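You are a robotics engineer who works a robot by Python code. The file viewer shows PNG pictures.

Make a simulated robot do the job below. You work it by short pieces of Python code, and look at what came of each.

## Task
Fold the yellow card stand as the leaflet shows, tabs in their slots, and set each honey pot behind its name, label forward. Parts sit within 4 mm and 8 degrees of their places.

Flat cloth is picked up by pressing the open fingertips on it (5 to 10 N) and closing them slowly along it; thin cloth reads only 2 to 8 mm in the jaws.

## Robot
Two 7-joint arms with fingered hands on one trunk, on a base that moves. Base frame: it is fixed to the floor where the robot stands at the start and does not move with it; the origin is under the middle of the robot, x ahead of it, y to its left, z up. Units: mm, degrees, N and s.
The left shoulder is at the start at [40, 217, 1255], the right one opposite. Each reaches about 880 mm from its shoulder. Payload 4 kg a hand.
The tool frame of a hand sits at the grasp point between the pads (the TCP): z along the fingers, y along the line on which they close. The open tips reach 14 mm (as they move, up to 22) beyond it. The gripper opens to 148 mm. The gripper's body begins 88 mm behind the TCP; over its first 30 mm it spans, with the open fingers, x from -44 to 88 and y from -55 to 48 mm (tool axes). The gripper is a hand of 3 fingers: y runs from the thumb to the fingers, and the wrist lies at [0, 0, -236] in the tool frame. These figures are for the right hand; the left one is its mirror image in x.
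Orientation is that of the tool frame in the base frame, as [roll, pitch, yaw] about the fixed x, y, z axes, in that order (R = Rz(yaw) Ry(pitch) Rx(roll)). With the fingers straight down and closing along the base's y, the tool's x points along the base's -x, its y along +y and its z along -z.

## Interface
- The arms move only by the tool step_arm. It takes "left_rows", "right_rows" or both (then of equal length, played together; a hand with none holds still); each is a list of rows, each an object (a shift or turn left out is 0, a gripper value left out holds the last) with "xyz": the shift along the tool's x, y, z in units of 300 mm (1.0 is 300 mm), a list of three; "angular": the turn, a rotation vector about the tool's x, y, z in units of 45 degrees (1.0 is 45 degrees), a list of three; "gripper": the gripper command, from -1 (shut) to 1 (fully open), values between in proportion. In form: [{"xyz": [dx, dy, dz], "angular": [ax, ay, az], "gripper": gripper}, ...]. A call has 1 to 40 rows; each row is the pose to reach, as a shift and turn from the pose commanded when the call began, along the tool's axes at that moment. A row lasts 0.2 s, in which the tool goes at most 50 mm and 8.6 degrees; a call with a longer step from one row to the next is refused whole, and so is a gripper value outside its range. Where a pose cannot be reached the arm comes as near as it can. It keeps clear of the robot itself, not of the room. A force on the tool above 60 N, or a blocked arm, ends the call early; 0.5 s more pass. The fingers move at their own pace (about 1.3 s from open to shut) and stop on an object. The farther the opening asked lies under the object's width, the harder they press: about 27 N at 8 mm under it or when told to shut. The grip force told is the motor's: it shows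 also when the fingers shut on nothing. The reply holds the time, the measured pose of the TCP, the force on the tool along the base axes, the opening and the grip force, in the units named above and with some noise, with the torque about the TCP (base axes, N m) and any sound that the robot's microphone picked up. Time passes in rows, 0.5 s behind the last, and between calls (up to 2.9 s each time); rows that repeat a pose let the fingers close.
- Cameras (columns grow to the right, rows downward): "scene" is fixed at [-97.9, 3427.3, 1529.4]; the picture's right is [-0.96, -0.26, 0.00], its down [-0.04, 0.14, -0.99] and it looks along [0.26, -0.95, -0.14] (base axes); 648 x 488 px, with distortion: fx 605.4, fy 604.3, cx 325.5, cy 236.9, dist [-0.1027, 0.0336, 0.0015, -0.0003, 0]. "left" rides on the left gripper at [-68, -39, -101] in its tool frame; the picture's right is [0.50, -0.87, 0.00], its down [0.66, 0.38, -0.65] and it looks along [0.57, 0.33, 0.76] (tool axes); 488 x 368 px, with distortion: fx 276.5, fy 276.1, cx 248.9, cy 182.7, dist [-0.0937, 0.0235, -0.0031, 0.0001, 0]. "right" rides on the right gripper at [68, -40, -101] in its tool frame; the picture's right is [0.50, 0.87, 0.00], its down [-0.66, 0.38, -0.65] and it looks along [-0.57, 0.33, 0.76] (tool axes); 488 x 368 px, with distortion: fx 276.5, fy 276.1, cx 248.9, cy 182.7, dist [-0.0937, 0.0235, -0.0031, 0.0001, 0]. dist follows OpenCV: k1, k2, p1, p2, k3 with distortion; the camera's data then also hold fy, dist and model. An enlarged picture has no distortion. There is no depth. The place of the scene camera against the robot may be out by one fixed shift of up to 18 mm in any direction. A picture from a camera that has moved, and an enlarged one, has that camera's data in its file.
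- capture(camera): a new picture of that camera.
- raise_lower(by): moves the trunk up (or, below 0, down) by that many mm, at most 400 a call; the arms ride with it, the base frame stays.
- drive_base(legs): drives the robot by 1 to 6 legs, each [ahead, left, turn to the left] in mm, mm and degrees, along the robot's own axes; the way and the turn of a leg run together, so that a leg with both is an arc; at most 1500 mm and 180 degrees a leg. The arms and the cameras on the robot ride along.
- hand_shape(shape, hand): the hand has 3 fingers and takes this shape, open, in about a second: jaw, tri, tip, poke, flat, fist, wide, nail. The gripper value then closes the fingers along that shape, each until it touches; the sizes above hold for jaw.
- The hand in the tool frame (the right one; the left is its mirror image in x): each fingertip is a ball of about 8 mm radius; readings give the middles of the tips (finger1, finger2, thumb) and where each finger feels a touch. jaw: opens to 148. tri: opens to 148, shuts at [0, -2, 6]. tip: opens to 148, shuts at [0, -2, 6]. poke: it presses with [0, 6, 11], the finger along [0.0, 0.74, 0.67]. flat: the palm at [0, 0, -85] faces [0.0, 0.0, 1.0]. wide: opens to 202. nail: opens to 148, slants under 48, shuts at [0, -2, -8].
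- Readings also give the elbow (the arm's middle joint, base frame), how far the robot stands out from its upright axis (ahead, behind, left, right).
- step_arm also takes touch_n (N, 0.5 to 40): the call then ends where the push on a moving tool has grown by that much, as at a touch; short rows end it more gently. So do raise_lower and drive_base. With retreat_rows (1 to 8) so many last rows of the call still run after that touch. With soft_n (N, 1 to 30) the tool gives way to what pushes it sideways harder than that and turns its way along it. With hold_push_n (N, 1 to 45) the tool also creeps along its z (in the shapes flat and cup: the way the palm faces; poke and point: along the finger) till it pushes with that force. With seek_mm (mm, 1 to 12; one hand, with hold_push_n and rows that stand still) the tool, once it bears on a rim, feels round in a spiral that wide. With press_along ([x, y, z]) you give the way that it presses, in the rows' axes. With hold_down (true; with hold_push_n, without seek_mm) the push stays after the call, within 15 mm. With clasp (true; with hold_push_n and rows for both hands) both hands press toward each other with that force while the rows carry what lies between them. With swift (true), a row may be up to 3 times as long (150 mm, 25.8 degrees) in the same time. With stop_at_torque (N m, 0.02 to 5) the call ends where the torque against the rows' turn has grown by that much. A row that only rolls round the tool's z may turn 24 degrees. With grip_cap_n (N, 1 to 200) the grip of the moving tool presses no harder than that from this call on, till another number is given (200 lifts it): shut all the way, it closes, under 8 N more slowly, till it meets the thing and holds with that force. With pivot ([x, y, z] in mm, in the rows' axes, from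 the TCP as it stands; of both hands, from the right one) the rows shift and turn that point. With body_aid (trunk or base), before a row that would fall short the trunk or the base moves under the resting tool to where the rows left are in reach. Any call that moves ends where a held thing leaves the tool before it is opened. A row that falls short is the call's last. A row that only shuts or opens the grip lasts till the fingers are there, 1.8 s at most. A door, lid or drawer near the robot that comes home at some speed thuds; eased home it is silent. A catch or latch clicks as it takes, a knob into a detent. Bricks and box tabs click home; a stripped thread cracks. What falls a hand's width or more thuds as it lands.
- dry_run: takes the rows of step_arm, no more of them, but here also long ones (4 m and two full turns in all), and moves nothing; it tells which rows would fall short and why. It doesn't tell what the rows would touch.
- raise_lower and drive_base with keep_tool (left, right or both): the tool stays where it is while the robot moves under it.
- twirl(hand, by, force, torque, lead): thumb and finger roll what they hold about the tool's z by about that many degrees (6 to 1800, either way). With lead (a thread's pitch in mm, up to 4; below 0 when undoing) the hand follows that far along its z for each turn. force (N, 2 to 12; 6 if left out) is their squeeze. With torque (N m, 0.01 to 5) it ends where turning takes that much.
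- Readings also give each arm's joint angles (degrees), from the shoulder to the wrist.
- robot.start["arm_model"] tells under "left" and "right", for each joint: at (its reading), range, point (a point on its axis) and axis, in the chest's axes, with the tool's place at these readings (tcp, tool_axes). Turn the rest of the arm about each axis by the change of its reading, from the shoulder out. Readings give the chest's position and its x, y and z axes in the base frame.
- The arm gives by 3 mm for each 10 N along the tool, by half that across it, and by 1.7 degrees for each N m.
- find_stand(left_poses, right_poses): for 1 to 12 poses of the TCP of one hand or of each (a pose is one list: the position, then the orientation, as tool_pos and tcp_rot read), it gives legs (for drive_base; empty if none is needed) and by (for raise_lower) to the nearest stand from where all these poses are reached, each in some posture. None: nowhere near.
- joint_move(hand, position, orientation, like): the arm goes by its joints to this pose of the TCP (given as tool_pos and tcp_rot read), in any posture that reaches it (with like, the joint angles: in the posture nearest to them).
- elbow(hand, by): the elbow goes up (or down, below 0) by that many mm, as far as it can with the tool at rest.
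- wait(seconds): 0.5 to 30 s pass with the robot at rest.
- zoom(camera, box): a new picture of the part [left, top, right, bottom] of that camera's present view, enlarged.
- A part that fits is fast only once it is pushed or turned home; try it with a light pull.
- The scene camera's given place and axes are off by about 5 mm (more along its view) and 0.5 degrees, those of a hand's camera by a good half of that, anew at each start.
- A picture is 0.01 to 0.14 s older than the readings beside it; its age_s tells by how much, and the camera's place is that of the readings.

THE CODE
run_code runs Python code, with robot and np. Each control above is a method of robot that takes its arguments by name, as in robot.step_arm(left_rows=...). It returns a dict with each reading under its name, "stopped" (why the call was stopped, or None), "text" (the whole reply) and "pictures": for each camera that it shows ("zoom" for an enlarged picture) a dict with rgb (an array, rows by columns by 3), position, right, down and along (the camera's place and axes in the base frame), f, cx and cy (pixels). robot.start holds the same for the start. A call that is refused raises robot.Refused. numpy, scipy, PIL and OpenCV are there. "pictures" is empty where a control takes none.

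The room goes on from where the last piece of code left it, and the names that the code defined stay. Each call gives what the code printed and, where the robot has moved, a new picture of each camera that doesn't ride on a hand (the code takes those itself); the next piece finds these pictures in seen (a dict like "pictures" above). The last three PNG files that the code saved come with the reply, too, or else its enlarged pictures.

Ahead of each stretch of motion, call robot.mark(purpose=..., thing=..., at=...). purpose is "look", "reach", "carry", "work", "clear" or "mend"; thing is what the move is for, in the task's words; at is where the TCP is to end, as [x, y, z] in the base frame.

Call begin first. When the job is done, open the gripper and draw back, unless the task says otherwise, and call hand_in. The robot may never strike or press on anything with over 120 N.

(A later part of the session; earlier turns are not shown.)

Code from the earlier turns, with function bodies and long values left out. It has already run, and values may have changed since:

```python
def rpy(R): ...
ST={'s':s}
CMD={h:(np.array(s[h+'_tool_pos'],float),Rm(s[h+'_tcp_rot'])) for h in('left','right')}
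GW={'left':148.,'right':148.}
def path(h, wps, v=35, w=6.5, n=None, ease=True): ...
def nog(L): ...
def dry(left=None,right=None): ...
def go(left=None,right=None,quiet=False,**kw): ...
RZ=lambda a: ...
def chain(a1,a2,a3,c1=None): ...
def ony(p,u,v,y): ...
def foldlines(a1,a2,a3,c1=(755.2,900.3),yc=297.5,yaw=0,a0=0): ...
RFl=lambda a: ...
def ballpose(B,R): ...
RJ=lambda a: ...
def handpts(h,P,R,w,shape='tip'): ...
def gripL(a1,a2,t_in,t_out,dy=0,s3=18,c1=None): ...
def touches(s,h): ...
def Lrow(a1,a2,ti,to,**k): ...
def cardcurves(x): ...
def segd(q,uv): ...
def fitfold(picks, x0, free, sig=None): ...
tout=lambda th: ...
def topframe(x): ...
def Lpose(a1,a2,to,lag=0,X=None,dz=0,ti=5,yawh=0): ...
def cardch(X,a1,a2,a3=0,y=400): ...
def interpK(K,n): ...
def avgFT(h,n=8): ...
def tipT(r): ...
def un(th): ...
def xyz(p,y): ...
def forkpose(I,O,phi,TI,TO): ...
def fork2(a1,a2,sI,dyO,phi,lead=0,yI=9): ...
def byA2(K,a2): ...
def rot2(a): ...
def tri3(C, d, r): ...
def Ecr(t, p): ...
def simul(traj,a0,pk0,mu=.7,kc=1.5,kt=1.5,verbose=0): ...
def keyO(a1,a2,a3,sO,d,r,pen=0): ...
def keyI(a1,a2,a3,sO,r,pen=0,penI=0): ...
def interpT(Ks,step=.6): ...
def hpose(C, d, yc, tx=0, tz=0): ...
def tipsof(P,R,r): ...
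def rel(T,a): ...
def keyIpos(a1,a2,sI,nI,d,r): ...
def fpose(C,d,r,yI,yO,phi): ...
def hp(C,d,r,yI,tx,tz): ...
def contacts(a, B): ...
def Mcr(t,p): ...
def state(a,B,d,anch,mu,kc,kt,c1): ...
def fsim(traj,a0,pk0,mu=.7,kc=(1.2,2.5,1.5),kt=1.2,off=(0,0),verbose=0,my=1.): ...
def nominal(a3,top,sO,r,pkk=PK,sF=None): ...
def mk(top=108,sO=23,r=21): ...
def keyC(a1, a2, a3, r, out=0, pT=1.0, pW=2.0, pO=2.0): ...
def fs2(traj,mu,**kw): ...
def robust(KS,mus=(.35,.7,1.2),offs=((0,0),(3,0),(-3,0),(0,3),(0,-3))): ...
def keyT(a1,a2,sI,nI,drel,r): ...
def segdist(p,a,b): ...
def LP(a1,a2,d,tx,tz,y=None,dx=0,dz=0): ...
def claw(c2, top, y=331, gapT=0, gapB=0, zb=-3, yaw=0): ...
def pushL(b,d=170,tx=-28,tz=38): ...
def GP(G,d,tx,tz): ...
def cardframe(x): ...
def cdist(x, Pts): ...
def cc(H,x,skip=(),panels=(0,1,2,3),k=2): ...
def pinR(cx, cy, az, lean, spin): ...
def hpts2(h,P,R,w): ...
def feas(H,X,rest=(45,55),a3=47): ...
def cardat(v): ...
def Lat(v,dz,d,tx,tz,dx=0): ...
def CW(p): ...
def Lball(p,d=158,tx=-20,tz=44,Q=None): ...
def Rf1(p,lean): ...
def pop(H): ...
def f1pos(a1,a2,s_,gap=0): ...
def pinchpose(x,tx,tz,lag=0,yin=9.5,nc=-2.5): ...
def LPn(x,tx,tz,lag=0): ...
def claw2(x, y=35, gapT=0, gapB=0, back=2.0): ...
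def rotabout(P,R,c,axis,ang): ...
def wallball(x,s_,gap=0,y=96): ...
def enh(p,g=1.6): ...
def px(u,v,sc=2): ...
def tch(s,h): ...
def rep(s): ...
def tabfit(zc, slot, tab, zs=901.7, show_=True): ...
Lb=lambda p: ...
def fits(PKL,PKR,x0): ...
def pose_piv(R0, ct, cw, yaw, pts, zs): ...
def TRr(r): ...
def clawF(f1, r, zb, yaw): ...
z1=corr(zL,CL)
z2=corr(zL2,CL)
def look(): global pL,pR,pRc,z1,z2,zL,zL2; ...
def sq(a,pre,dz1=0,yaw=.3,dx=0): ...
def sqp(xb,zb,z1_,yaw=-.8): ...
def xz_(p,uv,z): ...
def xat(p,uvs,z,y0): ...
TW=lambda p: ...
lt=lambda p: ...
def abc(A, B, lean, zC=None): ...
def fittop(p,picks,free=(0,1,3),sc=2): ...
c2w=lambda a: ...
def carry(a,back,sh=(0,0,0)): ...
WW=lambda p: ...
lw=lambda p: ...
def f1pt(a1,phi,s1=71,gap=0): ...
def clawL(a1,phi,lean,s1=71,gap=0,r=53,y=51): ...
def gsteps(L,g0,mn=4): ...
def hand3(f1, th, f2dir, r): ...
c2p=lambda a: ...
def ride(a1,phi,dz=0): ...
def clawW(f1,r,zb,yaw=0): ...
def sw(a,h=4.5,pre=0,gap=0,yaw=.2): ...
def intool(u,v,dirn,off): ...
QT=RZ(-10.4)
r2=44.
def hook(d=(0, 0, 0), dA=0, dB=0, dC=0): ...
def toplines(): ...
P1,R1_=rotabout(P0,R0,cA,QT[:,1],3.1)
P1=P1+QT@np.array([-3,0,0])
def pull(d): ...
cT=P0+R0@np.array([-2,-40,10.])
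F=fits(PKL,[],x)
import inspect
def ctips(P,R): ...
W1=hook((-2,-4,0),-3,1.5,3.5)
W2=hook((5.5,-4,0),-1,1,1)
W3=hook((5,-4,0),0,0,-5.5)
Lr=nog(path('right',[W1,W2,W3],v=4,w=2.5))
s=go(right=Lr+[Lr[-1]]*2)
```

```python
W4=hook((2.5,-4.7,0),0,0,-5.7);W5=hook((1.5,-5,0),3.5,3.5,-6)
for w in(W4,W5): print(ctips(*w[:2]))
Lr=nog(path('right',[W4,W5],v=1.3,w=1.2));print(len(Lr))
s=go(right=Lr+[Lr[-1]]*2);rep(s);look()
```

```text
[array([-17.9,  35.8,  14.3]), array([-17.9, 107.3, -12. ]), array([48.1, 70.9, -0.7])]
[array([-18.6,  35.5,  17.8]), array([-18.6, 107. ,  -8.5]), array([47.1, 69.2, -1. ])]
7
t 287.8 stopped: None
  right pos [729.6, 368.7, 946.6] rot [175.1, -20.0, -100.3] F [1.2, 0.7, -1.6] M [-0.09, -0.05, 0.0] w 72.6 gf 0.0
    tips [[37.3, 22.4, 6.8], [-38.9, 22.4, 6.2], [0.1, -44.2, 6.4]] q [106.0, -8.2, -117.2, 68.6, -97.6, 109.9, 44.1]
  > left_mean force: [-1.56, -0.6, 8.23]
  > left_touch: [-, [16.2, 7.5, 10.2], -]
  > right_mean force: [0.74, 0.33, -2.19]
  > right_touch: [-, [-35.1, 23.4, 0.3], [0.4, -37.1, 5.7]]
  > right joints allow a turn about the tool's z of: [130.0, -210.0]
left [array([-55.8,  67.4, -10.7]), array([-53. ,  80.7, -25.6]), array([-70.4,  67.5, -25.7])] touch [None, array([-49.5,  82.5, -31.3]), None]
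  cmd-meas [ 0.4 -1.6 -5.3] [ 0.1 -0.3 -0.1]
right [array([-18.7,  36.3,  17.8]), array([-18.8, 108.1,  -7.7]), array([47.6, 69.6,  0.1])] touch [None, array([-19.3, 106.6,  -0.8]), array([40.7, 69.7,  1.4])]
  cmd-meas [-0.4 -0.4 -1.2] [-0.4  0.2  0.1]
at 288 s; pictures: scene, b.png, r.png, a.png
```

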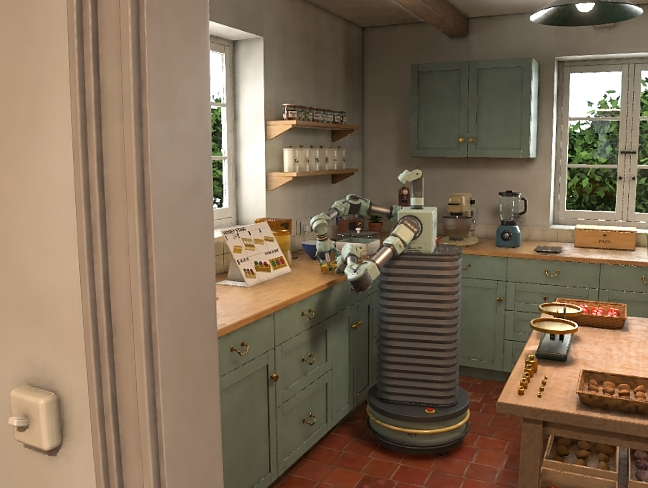

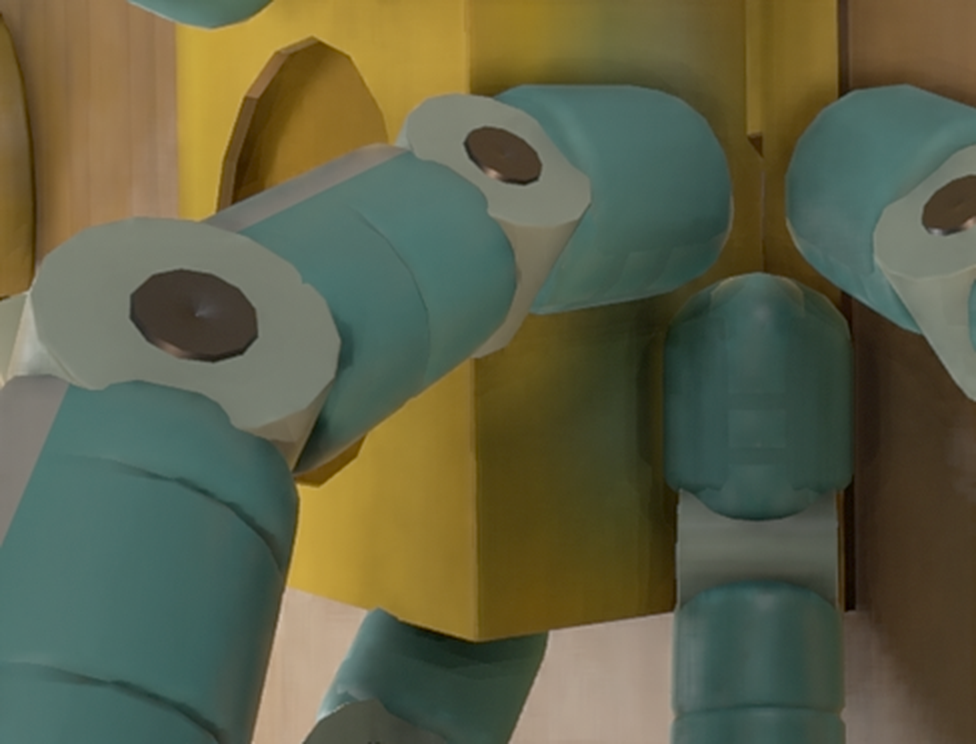

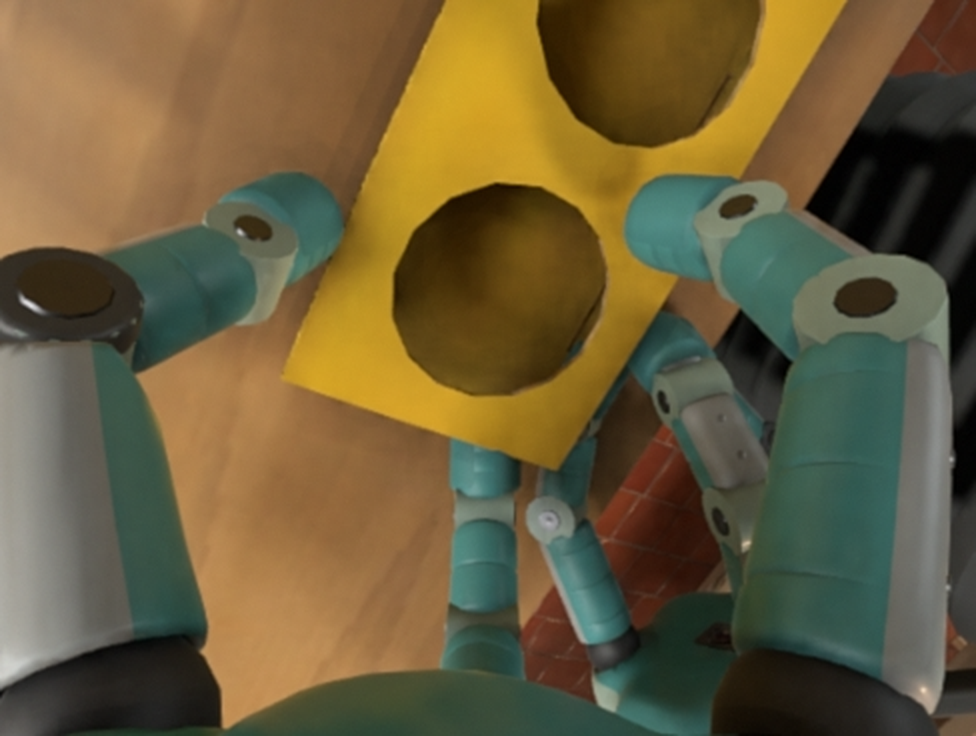

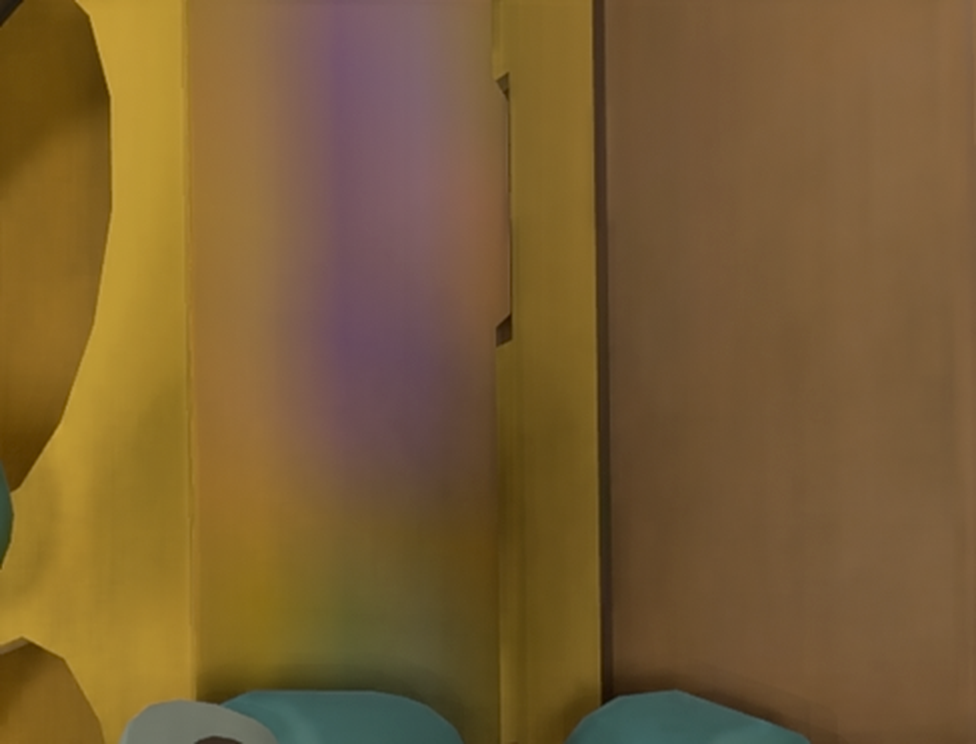

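```python
PKL=[(z1,2,[('c0',592,0),('c0',602,700),('c3',186,0),('c3',195,690),('c4',492,0),('c4',497,340),('c4',499,690),('sM',510,74),('sM',513,342),('sM',497,346),('hM',76,2),('hM',92,24),('hM',110,100),('hM',111,210),('hM',94,325)]),
(z2,2,[('c0',838,0),('c0+bL',847,611),('c3',467,0),('c3+tL',478,641),('tL',289,587),('fL',672,611),('c2',176,0),('c2',179,218),('hL',314,37),('hL',279,54),('hL',246,96),('hL',223,168),('hL',347,55),('hL',378,108),('hL',318,486),('hL',355,458),('sL',763,135)])]
F=fits(PKL,[],F['L'])
```

```text
L [746.  289.8 904.8 -11.6  -0.4   1.2  80.4  97.7  78.2] 0.86 top 178.1 c4 [-83.4   3.3]
L [745.9 290.  906.3 -11.5  -0.4   2.1  80.   98.2  78.2] 0.33 top 178.3 c4 [-83.1   2.9]
LR [746.  289.8 904.8 -11.6  -0.4   1.2  80.4  97.7  78.2] 0.86 top 178.1 c4 [-83.4   3.3]
LR [745.9 290.  906.3 -11.5  -0.4   2.1  80.   98.2  78.2] 0.33 top 178.3 c4 [-83.1   2.9]
at 288 s; pictures: none, as the robot has not moved
```

```python
W6=hook((-1,-5,0),3.5,3.5,-7);W7=hook((-2.5,-5.3,0),5.5,5.5,-8)
for w in(W6,W7): print(ctips(*w[:2]))
Lr=nog(path('right',[W6,W7],v=1.2,w=1.0));print(len(Lr))
s=go(right=Lr+[Lr[-1]]*2);rep(s);look()
```

```text
[array([-21. ,  35.5,  17.8]), array([-21. , 107. ,  -8.5]), array([44.6, 68.8, -2. ])]
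[array([-22.1,  35.2,  19.8]), array([-22.1, 106.7,  -6.5]), array([43.1, 67.4, -3. ])]
7
t 290.1 stopped: None
  right pos [728.1, 368.8, 945.6] rot [171.6, -20.0, -100.4] F [4.5, 2.1, -2.2] M [-0.09, -0.11, -0.09] w 71.7 gf 0.0
    tips [[37.3, 22.4, 6.8], [-38.9, 22.4, 6.2], [0.1, -44.2, 6.4]] q [105.3, -8.4, -117.6, 65.8, -95.8, 112.2, 40.8]
  > left_mean force: [-2.36, -0.62, 8.93]
  > left_touch: [-, [15.4, 7.2, 10.8], -]
  > right_mean force: [3.3, 1.86, -2.17]
  > right_touch: [-, [-35.4, 23.5, 0.3], [0.0, -37.7, 6.5]]
  > right joints allow a turn about the tool's z of: [130.0, -210.0]
left [array([-56. ,  67.5, -10.6]), array([-53.2,  80.9, -25.5]), array([-70.6,  67.7, -25.7])] touch [None, array([-49.8,  81.7, -31. ]), None]
  cmd-meas [ 0.6 -1.8 -5.4] [ 0.2 -0.3 -0.1]
right [array([-20.5,  36.7,  18.1]), array([-20.4, 108.5,  -7.4]), array([45.4, 68.4, -3.4])] touch [None, array([-20.6, 107.2,  -0.6]), array([39. , 68.8, -2.6])]
  cmd-meas [-2.2 -0.7  0.4] [-0.6  0.2  0. ]
at 290 s; pictures: scene, b.png, r.png, a.png
```

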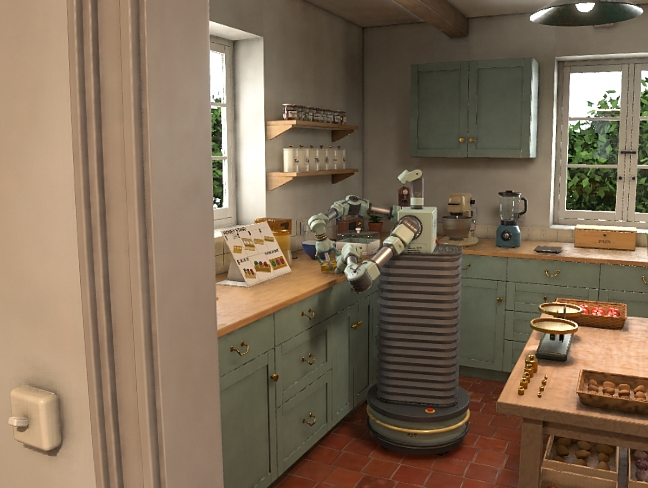

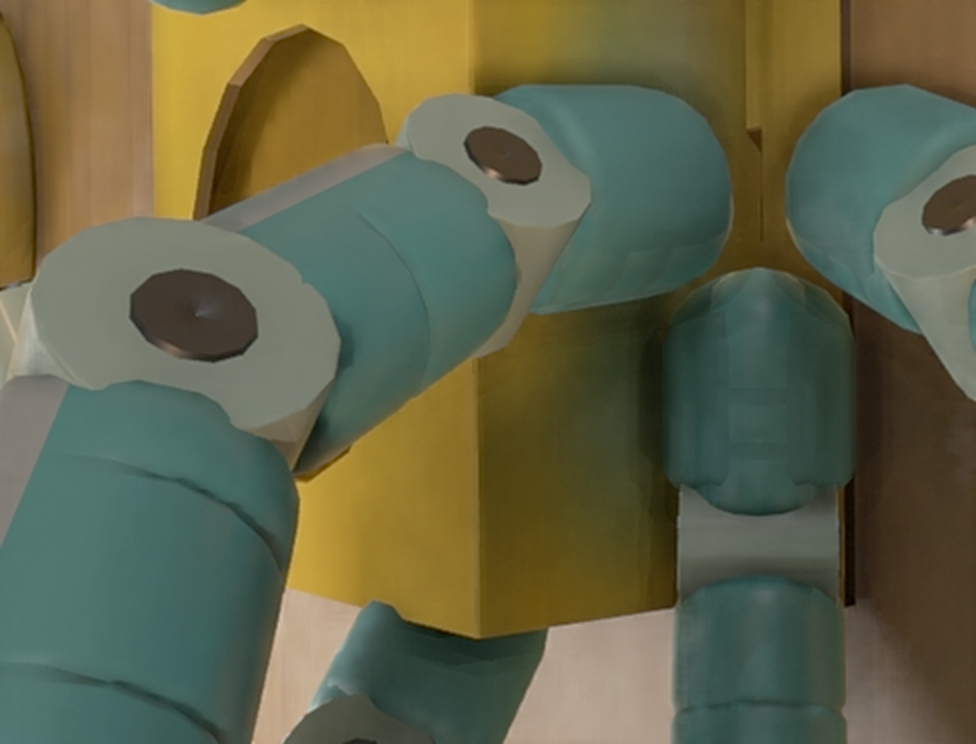

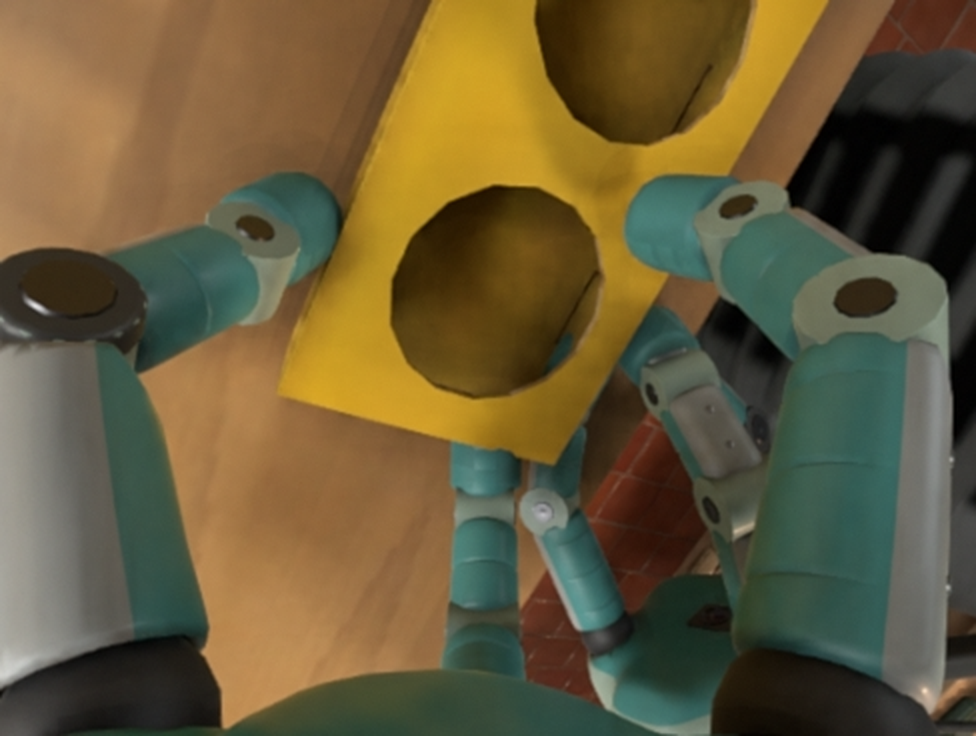

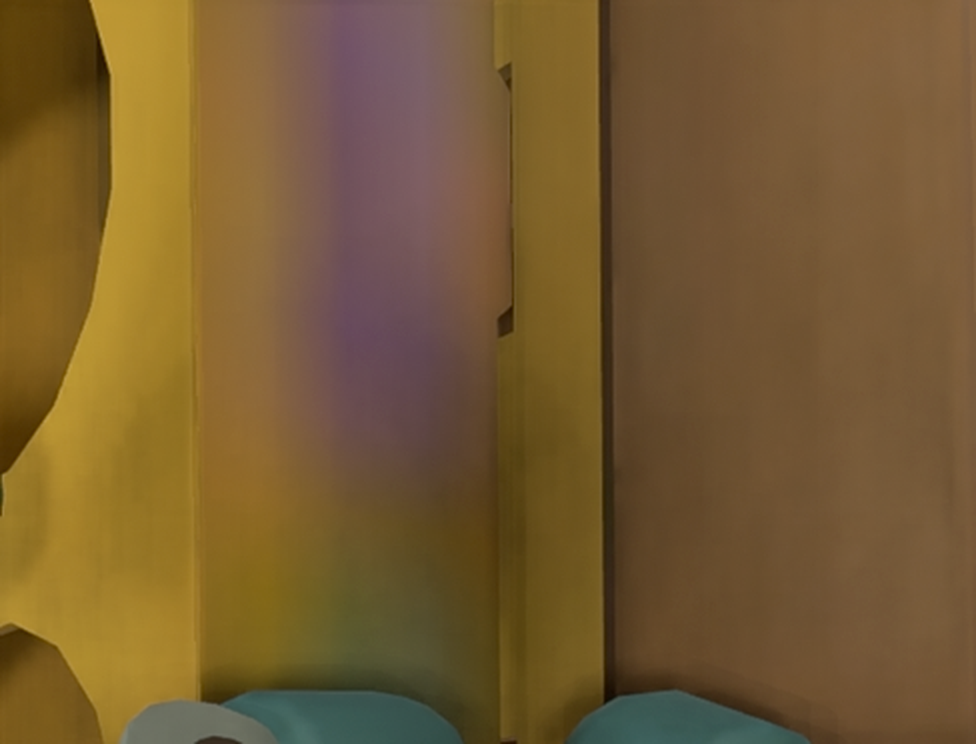

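```python
PKL=[(z1,2,[('c0',597,0),('c0',605,700),('c3',191,0),('c3',200,690),('c4',495,0),('c4',498,340),('c4',500,690),('sM',511,63),('sM',514,332),('sM',498,337),('hM',90,2),('hM',110,75),('hM',111,185),('hM',93,300),('hM',55,405)]),
(z2,2,[('c0',841,0),('c0+bL',845,606),('c3',470,0),('c3+tL',480,638),('tL',287,588),('fL',672,607),('c2',152,0),('c2',155,218),('hL',303,25),('hL',264,39),('hL',227,81),('hL',202,152),('hL',338,42),('hL',375,97),('hL',308,478),('sL',762,127)])]
F=fits(PKL,[],F['L'])
x,r=fitfold(PKL,F['L'],[0,1,2,3,4,5,6,7,8],sig=[20,20,5,10,2,5,20,20,20]);print(x.round(1),np.sqrt((r**2).mean()).round(2),chain(*x[6:],(0,0))[3].round(1))
```

```text
L [745.  289.  906.3 -11.9  -0.4   2.1  81.   96.8  78.5] 2.21 top 177.8 c4 [-83.8   3.8]
L [744.5 289.2 910.4 -12.   -0.5   4.4  80.   98.4  78.1] 0.56 top 178.4 c4 [-83.1   2.8]
LR [745.  289.  906.3 -11.9  -0.4   2.1  81.   96.8  78.5] 2.21 top 177.8 c4 [-83.8   3.8]
LR [744.5 289.2 910.4 -12.   -0.5   4.4  80.   98.4  78.1] 0.56 top 178.4 c4 [-83.1   2.8]
[744.5 289.  910.7 -12.2  -0.6   4.6  80.2  98.   78.2] 0.28 [-83.2   3. ]
at 290 s; pictures: none, as the robot has not moved
```

```python
print('earlier',ctips(P1,R1_),lt(cT))
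U1=hook((4,-4.5,0),-1.5,-1,-6.5);U2=hook((3.5,-4.5,0),-1,-.5,-.5);U3=hook((-1.3,-4.7,0),-.7,-.3,-2)
for w in(U1,U2,U3): print(ctips(*w[:2]))
Lr=nog(path('right',[U1,U2,U3],v=2.2,w=2.0));print(len(Lr))
s=go(right=Lr+[Lr[-1]]*2);rep(s);look()
```

```text
earlier [array([-18. ,  35.6,  16.3]), array([-19.2, 107.1, -10.2]), array([47.4, 72.4,  2.9])] [34.1 72.3 -1.3]
[array([-16.4,  36.2,  13.3]), array([-16.4, 107.5, -13.5]), array([49.6, 71.3, -1.5])]
[array([-16.8,  36.2,  13.8]), array([-16.8, 107.5, -13. ]), array([49.1, 73.4,  4.5])]
[array([-21.7,  35.9,  14. ]), array([-21.7, 107.3, -12.7]), array([44.3, 72.5,  3. ])]
11
t 292.8 stopped: None
  right pos [726.0, 371.6, 943.6] rot [-177.7, -20.0, -100.1] F [0.1, 0.0, 1.3] M [0.03, -0.05, 0.02] w 71.7 gf 0.3
    tips [[37.3, 22.4, 6.8], [-38.1, 22.4, 5.9], [0.0, -45.0, 6.4]] q [107.8, -7.9, -116.7, 76.5, -101.6, 105.7, 52.7]
  > left_mean force: [-2.19, -0.86, 9.31]
  > left_touch: [-, [18.2, 4.6, 11.3], -]
  > right_mean force: [1.01, 0.33, 0.29]
  > right_touch: [-, -, [-2.0, -40.3, 10.8]]
  > right joints allow a turn about the tool's z of: [120.0, -220.0]
left [array([-56.1,  67. , -10.5]), array([-53.3,  81.1, -25.4]), array([-70.8,  67.2, -25.5])] touch [None, array([-51.5,  81.7, -34.4]), None]
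  cmd-meas [ 0.8 -1.3 -5.5] [ 0.1 -0.3 -0.1]
right [array([-21.8,  37.5,  12.1]), array([-22.2, 108.6, -12.8]), array([45.3, 73.9,  2.3])] touch [None, None, array([40.7, 74.2, -2.7])]
  cmd-meas [-0.2 -1.2  0.4] [-0.2  0.5  0.3]
at 293 s; pictures: scene, b.png, r.png, a.png
```

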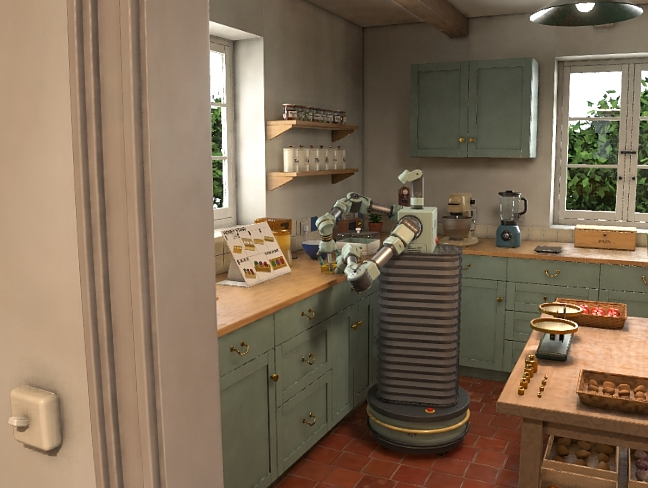

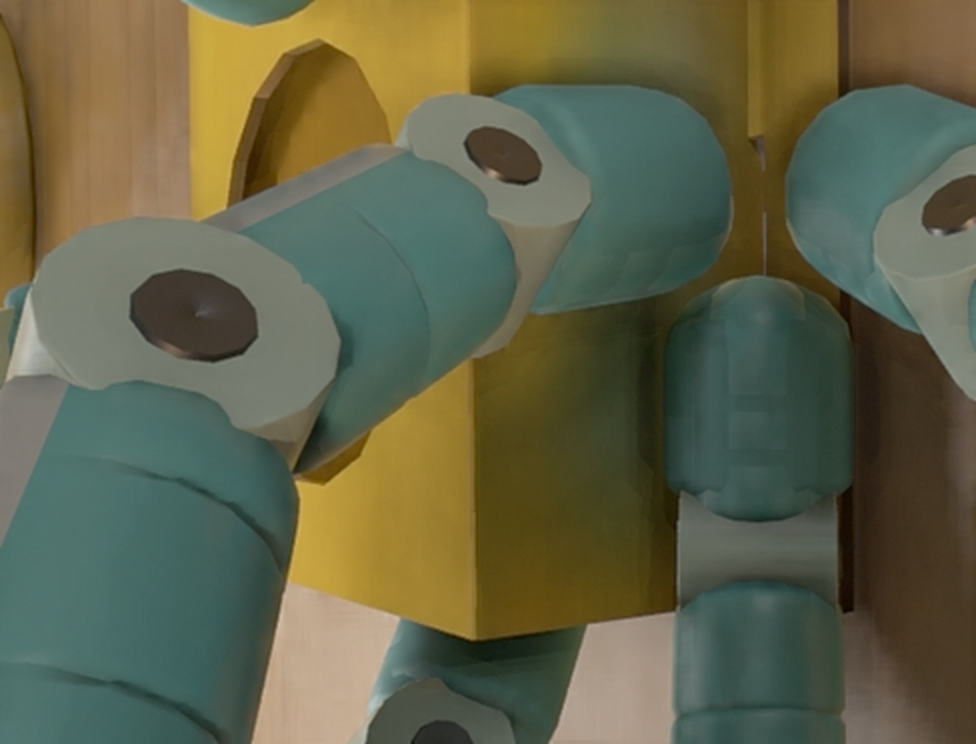

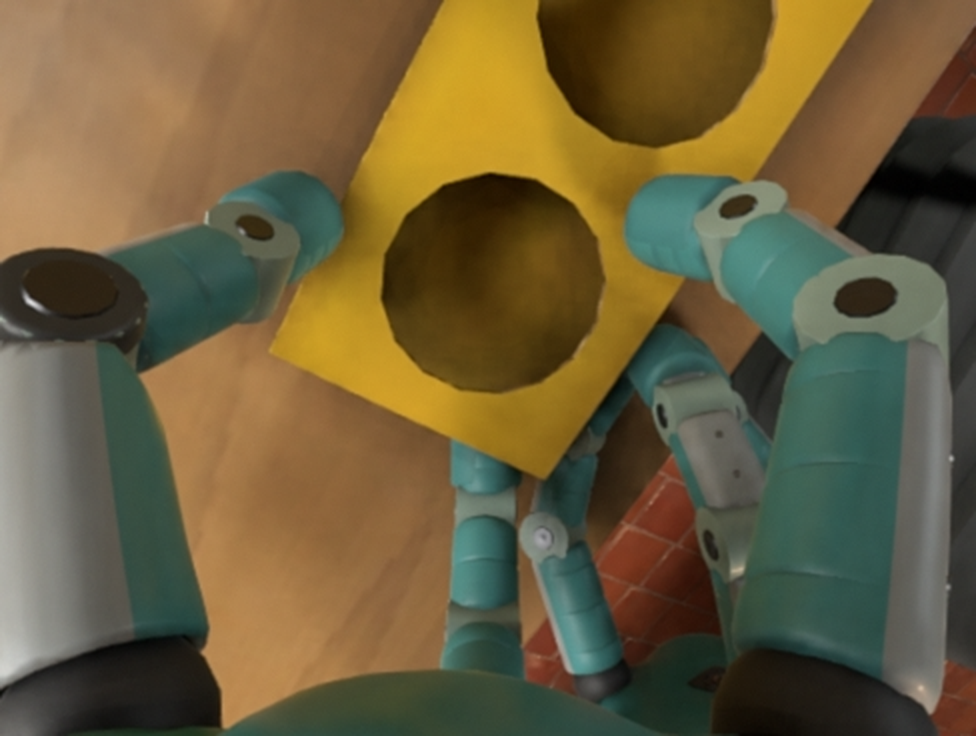

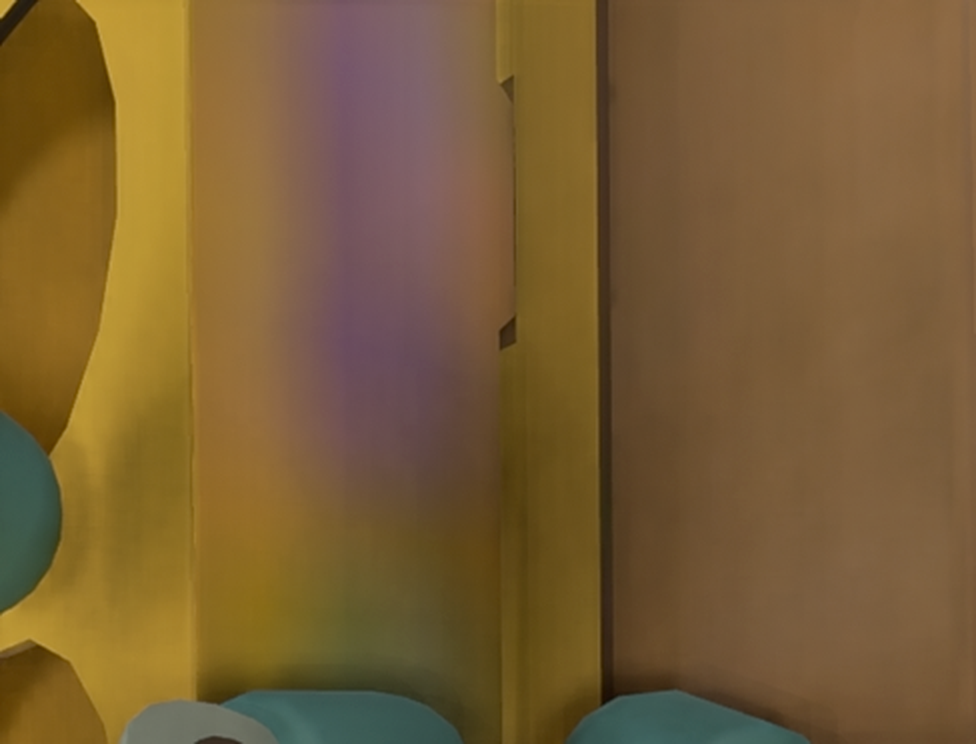

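```python
U4=hook((-2,-5,0),1,1.2,-3.2);U5=hook((-2.5,-5.5,0),5.5,5.5,-3.8)
for w in(U4,U5): print(ctips(*w[:2]))
Lr=nog(path('right',[U4,U5],v=1.2,w=1.2));print(len(Lr))
s=go(right=Lr+[Lr[-1]]*2);rep(s);look()
```

```text
[array([-22.4,  35.5,  15.5]), array([-22.4, 107. , -11. ]), array([43.6, 71.1,  1.8])]
[array([-22.6,  35. ,  19.8]), array([-22.6, 106.5,  -6.5]), array([43.1, 68.7,  1.2])]
8
t 295.2 stopped: None
  right pos [725.8, 369.1, 949.6] rot [175.2, -20.0, -100.5] F [3.6, 1.5, 0.1] M [-0.04, -0.12, -0.03] w 71.7 gf 0.0
    tips [[37.3, 22.4, 6.8], [-38.1, 22.4, 5.9], [0.2, -44.5, 6.0]] q [106.6, -7.9, -117.0, 69.9, -97.3, 109.8, 45.1]
  > left_mean force: [-2.03, -0.6, 8.32]
  > left_touch: [-, [17.4, 5.0, 11.2], -]
  > right_mean force: [2.73, 1.18, 0.84]
  > right_touch: [-, [-35.1, 23.7, -3.0], [-1.3, -41.2, 11.5]]
  > right joints allow a turn about the tool's z of: [130.0, -210.0]
left [array([-55.9,  67.4, -10.8]), array([-53.8,  80.4, -24.4]), array([-70.5,  67.5, -25.8])] touch [None, array([-51.1,  81.7, -33.8]), None]
  cmd-meas [ 0.5 -1.6 -5.2] [ 0.1 -0.3 -0.1]
right [array([-22.6,  36.1,  20.8]), array([-22.4, 107.2,  -4.2]), array([44.2, 69.2,  3.6])] touch [None, array([-23. , 107.5,   5.3]), array([40.4, 68.8, -1.9])]
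  cmd-meas [-0.6 -0.5 -2.2] [-0.2  0.2 -0.1]
at 295 s; pictures: scene, b.png, r.png, a.png
```

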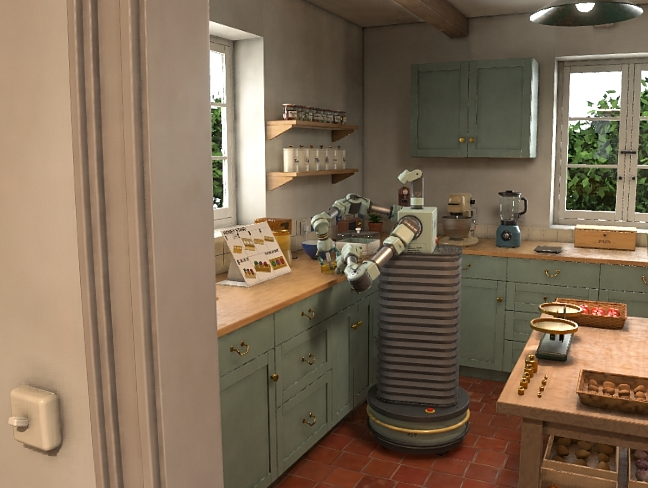

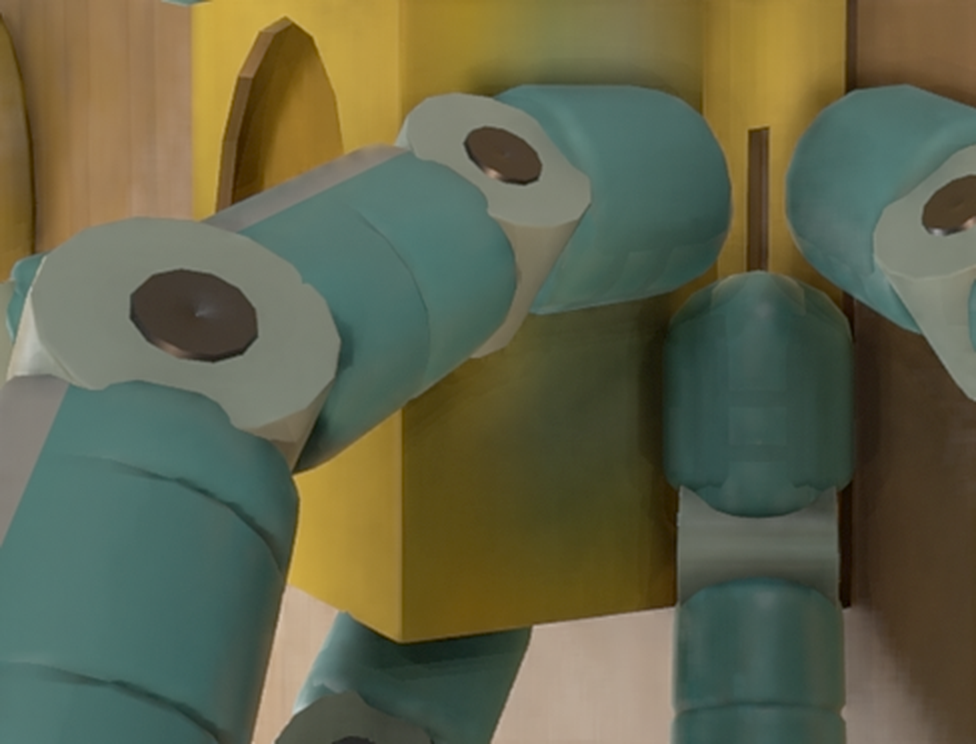

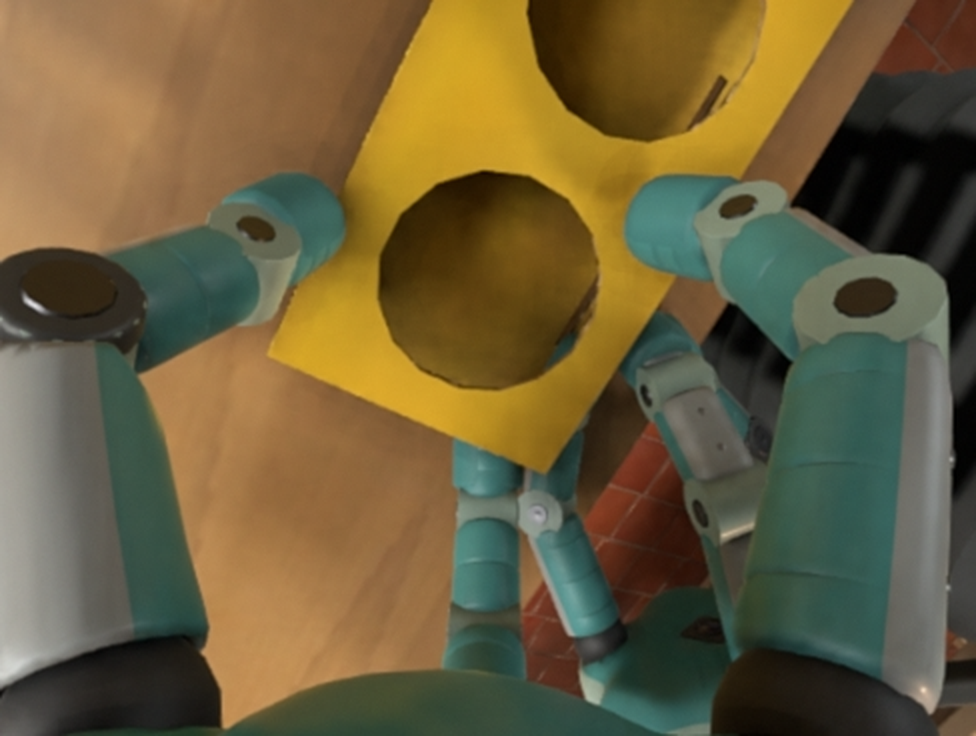

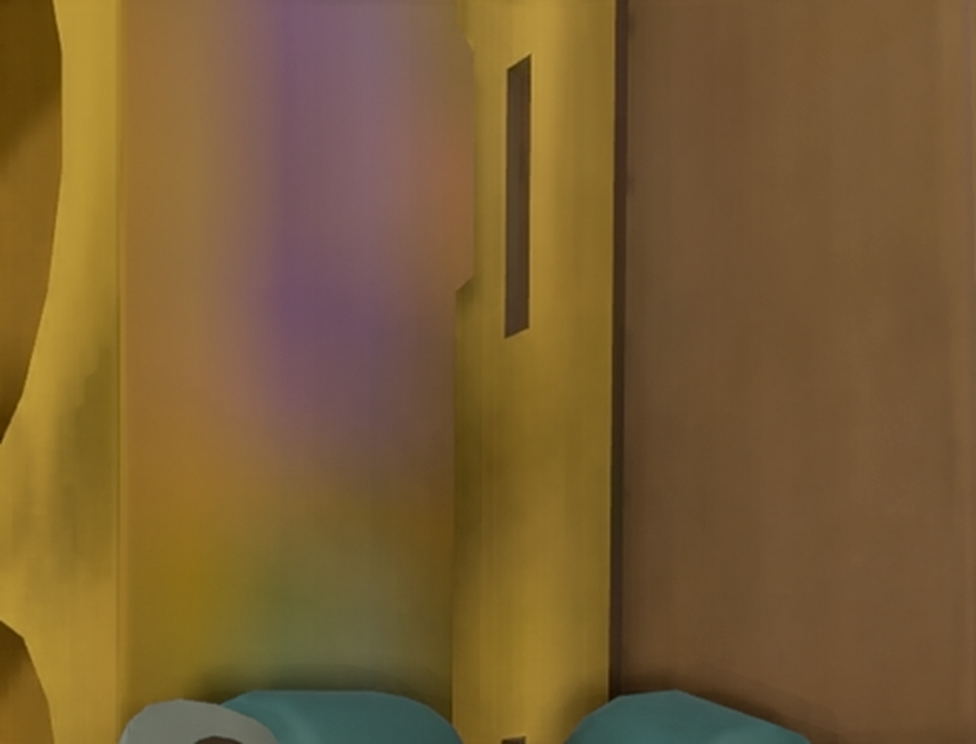

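```python
PKL=[(z1,2,[('c0',614,0),('c0',610,700),('c3',122,0),('c3',122,700),('c4',460,0),('c4',456,295),('c4',453,700),('sM',531,54),('sM',507,68),('sM',505,338),('sM',529,327),('hM',54,2),('hM',62,55),('hM',62,160),('hM',48,280),('hM',19,400)]),
(z2,2,[('c0',846,0),('c0+bL',843,606),('c3',401,0),('c3+tL',403,642),('tL',290,586),('fL',672,608),('c2',192,0),('c2',194,218),('hL',287,17),('hL',259,32),('hL',238,74),('hL',222,146),('hL',313,35),('hL',335,92),('sL',769,127),('sL',749,130)])]
x,r=fitfold(PKL,[745,289,904.8,-12,-.4,1.2,81,90,80],[0,1,2,3,4,5,6,7,8],sig=[20,20,2,10,1,1,20,20,20]);print(x.round(1),np.sqrt((r**2).mean()).round(2),'wall',(x[6:].sum()-180).round(1),chain(*x[6:],(0,0)).round(1))
F['L']=x
tabfit(z1,[(507,68),(531,54),(529,327),(505,338)],[(474,52),(474,278),(460,22),(456,293)])
```

```text
[742.8 287.4 905.  -13.3  -0.5   1.4  81.4  91.2  82.1] 0.34 wall 74.7 [[  0.    0. ]
 [  4.9  32.2]
 [-75.6  42.7]
 [-84.2  11.3]]
slot [array([-46.5, -16. , -35.3]), array([-50.2, -15.7, -35.3]), array([-49. ,  12.6, -35.3]), array([-45.2,  12.4, -35.3])] tab tip x,z,hw / root [-1.2  7.2 11.9 -1.2  9.3 14.1] [-3.7  0.2  3.7 -0.2 -5.5  0.4  5.4 -0.4]
at 295 s; pictures: none, as the robot has not moved
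```

```python
V1=hook((-3,-5.2,0),4,4,-5.3);V2=hook((-9,-4.7,0),2.8,2.8,-5.6)
for w in(V1,V2): print(ctips(*w[:2]))
Lr=nog(path('right',[V1,V2],v=1.3,w=1.2));print(len(Lr))
s=go(right=Lr+[Lr[-1]]*3);rep(s);look()
```

```text
[array([-23.1,  35.3,  18.3]), array([-23.1, 106.8,  -8. ]), array([42.6, 69. , -0.3])]
[array([-29.2,  35.8,  17.1]), array([-29.2, 107.3,  -9.2]), array([36.6, 69.9, -0.6])]
8
t 297.5 stopped: None
  right pos [719.8, 371.4, 947.6] rot [176.3, -20.1, -100.7] F [2.7, 0.1, 3.5] M [-0.04, -0.19, 0.01] w 71.7 gf 0.0
    tips [[37.3, 22.4, 6.8], [-38.1, 22.4, 5.9], [0.2, -44.5, 6.0]] q [106.8, -7.9, -116.6, 71.9, -97.8, 109.0, 47.5]
  > left_mean force: [-2.69, 0.03, 8.19]
  > left_touch: [-, [17.8, 5.0, 11.0], -]
  > right_mean force: [2.86, -1.02, 4.15]
  > right_touch: [-, -, [-2.6, -41.1, 10.9]]
  > right joints allow a turn about the tool's z of: [130.0, -220.0]
left [array([-56.1,  67.2, -10.7]), array([-54.1,  80.2, -24.3]), array([-70.8,  67.3, -25.7])] touch [None, array([-51.5,  82. , -33.9]), None]
  cmd-meas [ 0.8 -1.5 -5.3] [ 0.1 -0.3 -0.1]
right [array([-29. ,  37.2,  18.4]), array([-28.5, 108.3,  -6.7]), array([38. , 70.5,  2.3])] touch [None, None, array([34.3, 71.5, -3. ])]
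  cmd-meas [-1.  -0.7 -2.6] [-0.4  0.1 -0.3]
at 298 s; pictures: scene, b.png, r.png, a.png
```

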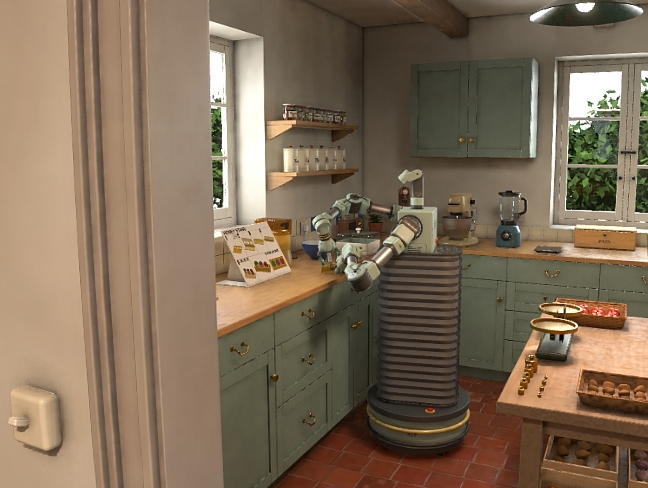

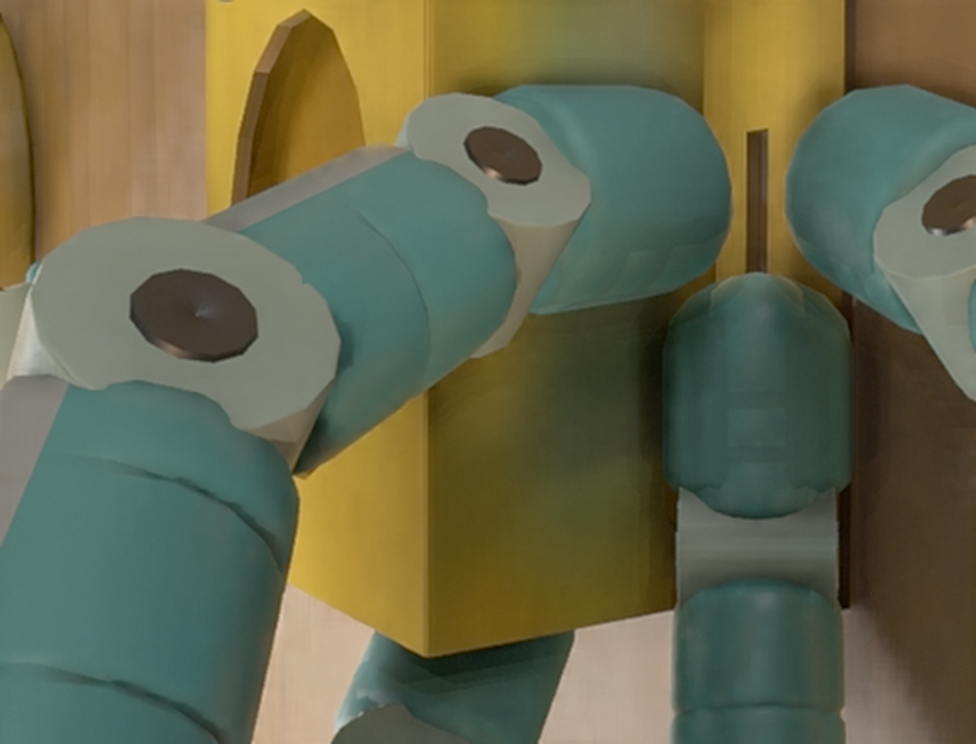

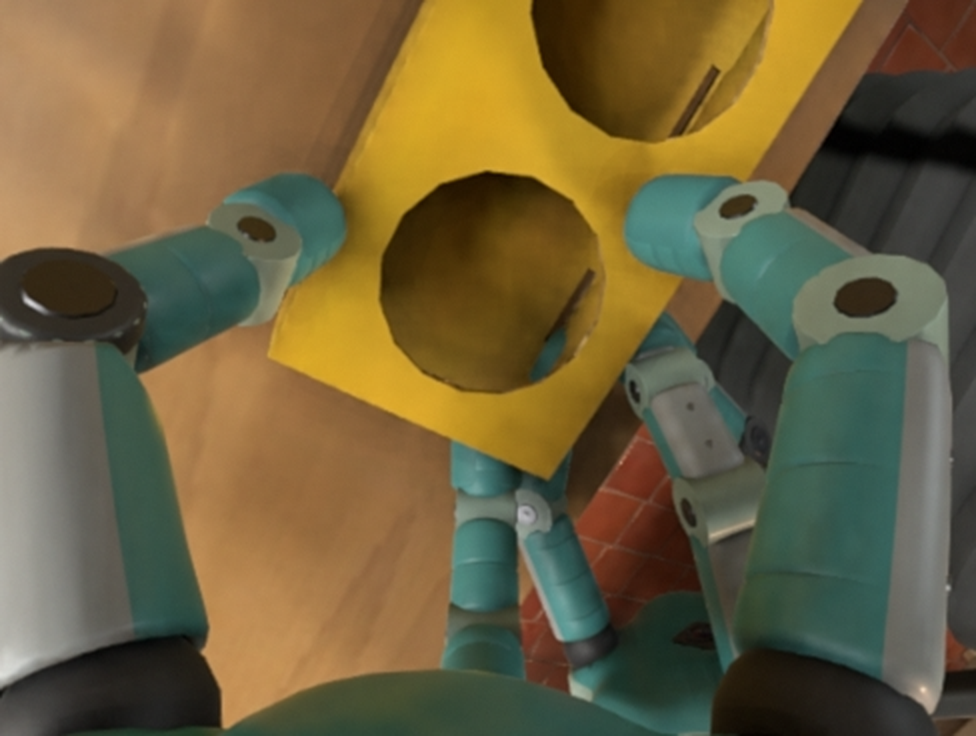

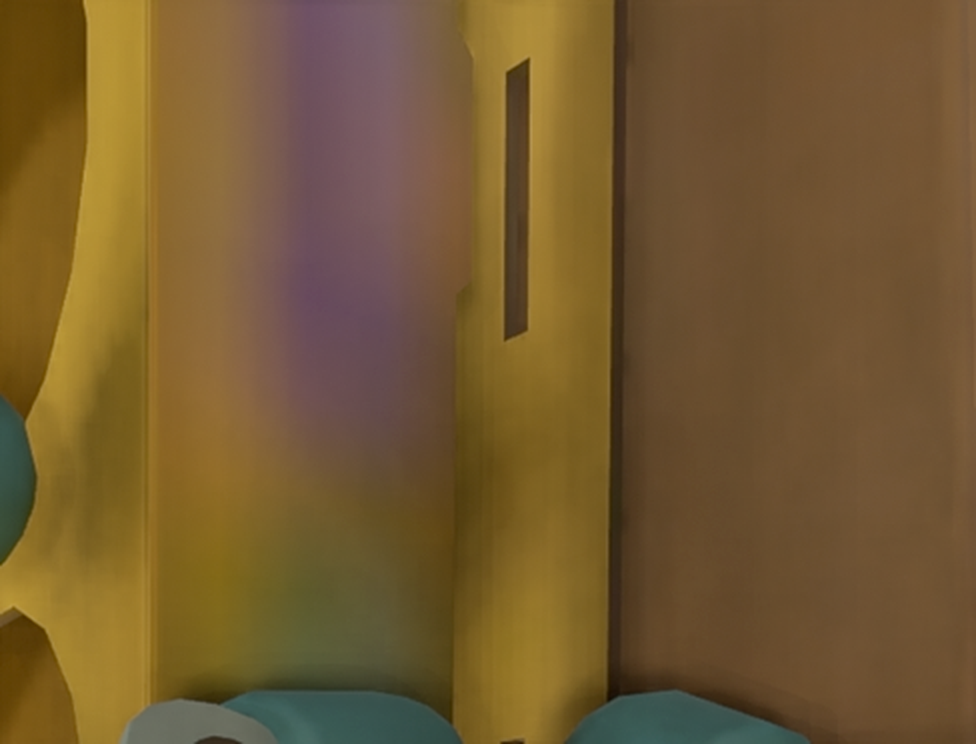

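```python
PKL=[(z1,2,[('c0',612,0),('c0',608,700),('c3',150,0),('c3',154,700),('c4',459,0),('c4',456,298),('c4',454,700),('sM',529,58),('sM',506,72),('sM',504,342),('sM',527,331),('hM',84,2),('hM',87,25),('hM',87,135),('hM',71,275),('hM',28,412)]),
(z2,2,[('c0',845,0),('c0+bL',842,607),('c3',427,0),('c3+tL',429,657),('tL',290,587),('fL',672,610),('c2',206,0),('c2',208,218),('hL',305,9),('hL',276,25),('hL',253,70),('hL',237,142),('hL',332,28),('hL',355,88),('sL',768,130),('sL',748,133)])]
x,r=fitfold(PKL,F['L'],[0,1,2,3,4,5,6,7,8],sig=[20,20,2,10,1,1,20,20,20]);print(x.round(1),np.sqrt((r**2).mean()).round(2),'wall',(x[6:].sum()-180).round(1),chain(*x[6:],(0,0)).round(1))
F['L']=x
tabfit(z1,[(506,72),(529,58),(527,331),(504,342)],[(472,56),(471,284),(459,26),(456,297)])
```

```text
[742.9 287.4 905.1 -13.3  -0.5   1.5  92.2  80.1  93.7] 0.41 wall 86.1 [[  0.    0. ]
 [ -1.3  32.6]
 [-81.8  43.4]
 [-84.   10.9]]
slot [array([-46.6, -15.8, -35.3]), array([-50.2, -15.5, -35.3]), array([-48.9,  12.8, -35.3]), array([-45.3,  12.7, -35.3])] tab tip x,z,hw / root [-1.1  7.2 12.  -1.3  9.3 14.1] [-4.   0.3  4.  -0.3 -5.2  0.3  5.1 -0.3]
at 298 s; pictures: none, as the robot has not moved
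```

```python
robot.mark(purpose='work',thing='card stand: press the tabs into their slots',at=[float(a) for a in CMD['right'][0]+np.array([-1,0,-9])])
Pq,Rq=CMD['right'];cQ=TW([32.9,70.9,-5.9]);ay=QT@RZ(-2.9)[:,1]
def press(a,dz,dx=0):
    P,R=rotabout(Pq,Rq,cQ,ay,-a);return P+QT@np.array([dx,0,-dz]),R,None
for w in(press(1.5,1.0),press(5.5,2.2,-.3)): print(ctips(*w[:2]))
Lr=nog(path('right',[press(1.5,1.0),press(5.5,2.2,-.3)],v=1.3,w=1.0));print(len(Lr))
s=go(right=Lr+[Lr[-1]]*3);rep(s);look()
```

```text
[array([-29.8,  35.8,  14.5]), array([-29.1, 107.3, -11.9]), array([36.5, 69.9, -1.5])]
[array([-31.4,  35.9,   9. ]), array([-28.9, 107.3, -17.5]), array([35.8, 69.9, -2.5])]
8
t 299.8 stopped: None
  right pos [718.1, 370.8, 943.0] rot [-177.8, -20.3, -102.6] F [2.8, -0.2, 7.6] M [-0.08, -0.19, 0.05] w 71.6 gf 0.0
    tips [[39.3, 22.1, 5.9], [-38.1, 22.4, 5.9], [0.2, -44.5, 6.0]] q [107.5, -7.8, -116.5, 77.3, -101.2, 105.8, 55.6]
  > left_mean force: [-2.59, -1.32, 8.26]
  > left_touch: [[-13.4, 11.6, 11.6], [16.5, 7.2, 10.3], -]
  > right_mean force: [2.06, 0.28, 6.51]
  > right_touch: [[37.4, 26.6, 14.9], -, [-1.6, -39.7, 9.0]]
  > right joints allow a turn about the tool's z of: [120.0, -220.0]
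left [array([-56.3,  66.4, -11. ]), array([-54.2,  81.2, -26.7]), array([-71.2,  66.7, -26.3])] touch [array([-48.6,  62.7,  -8.9]), array([-50.5,  81.7, -32.3]), None]
  cmd-meas [ 1.3 -0.9 -4.7] [ 0.1 -0.3 -0.1]
right [array([-30.9,  34.7,  13.3]), array([-28.4, 107.3, -13.6]), array([37.1, 69.7,  2. ])] touch [array([-35.1,  33.5,   4.1]), None, array([32.4, 70.4, -1.6])]
  cmd-meas [-0.7  0.2 -4. ] [-0.5  0.1 -0.2]
at 300 s; pictures: scene, b.png, r.png, a.png
```

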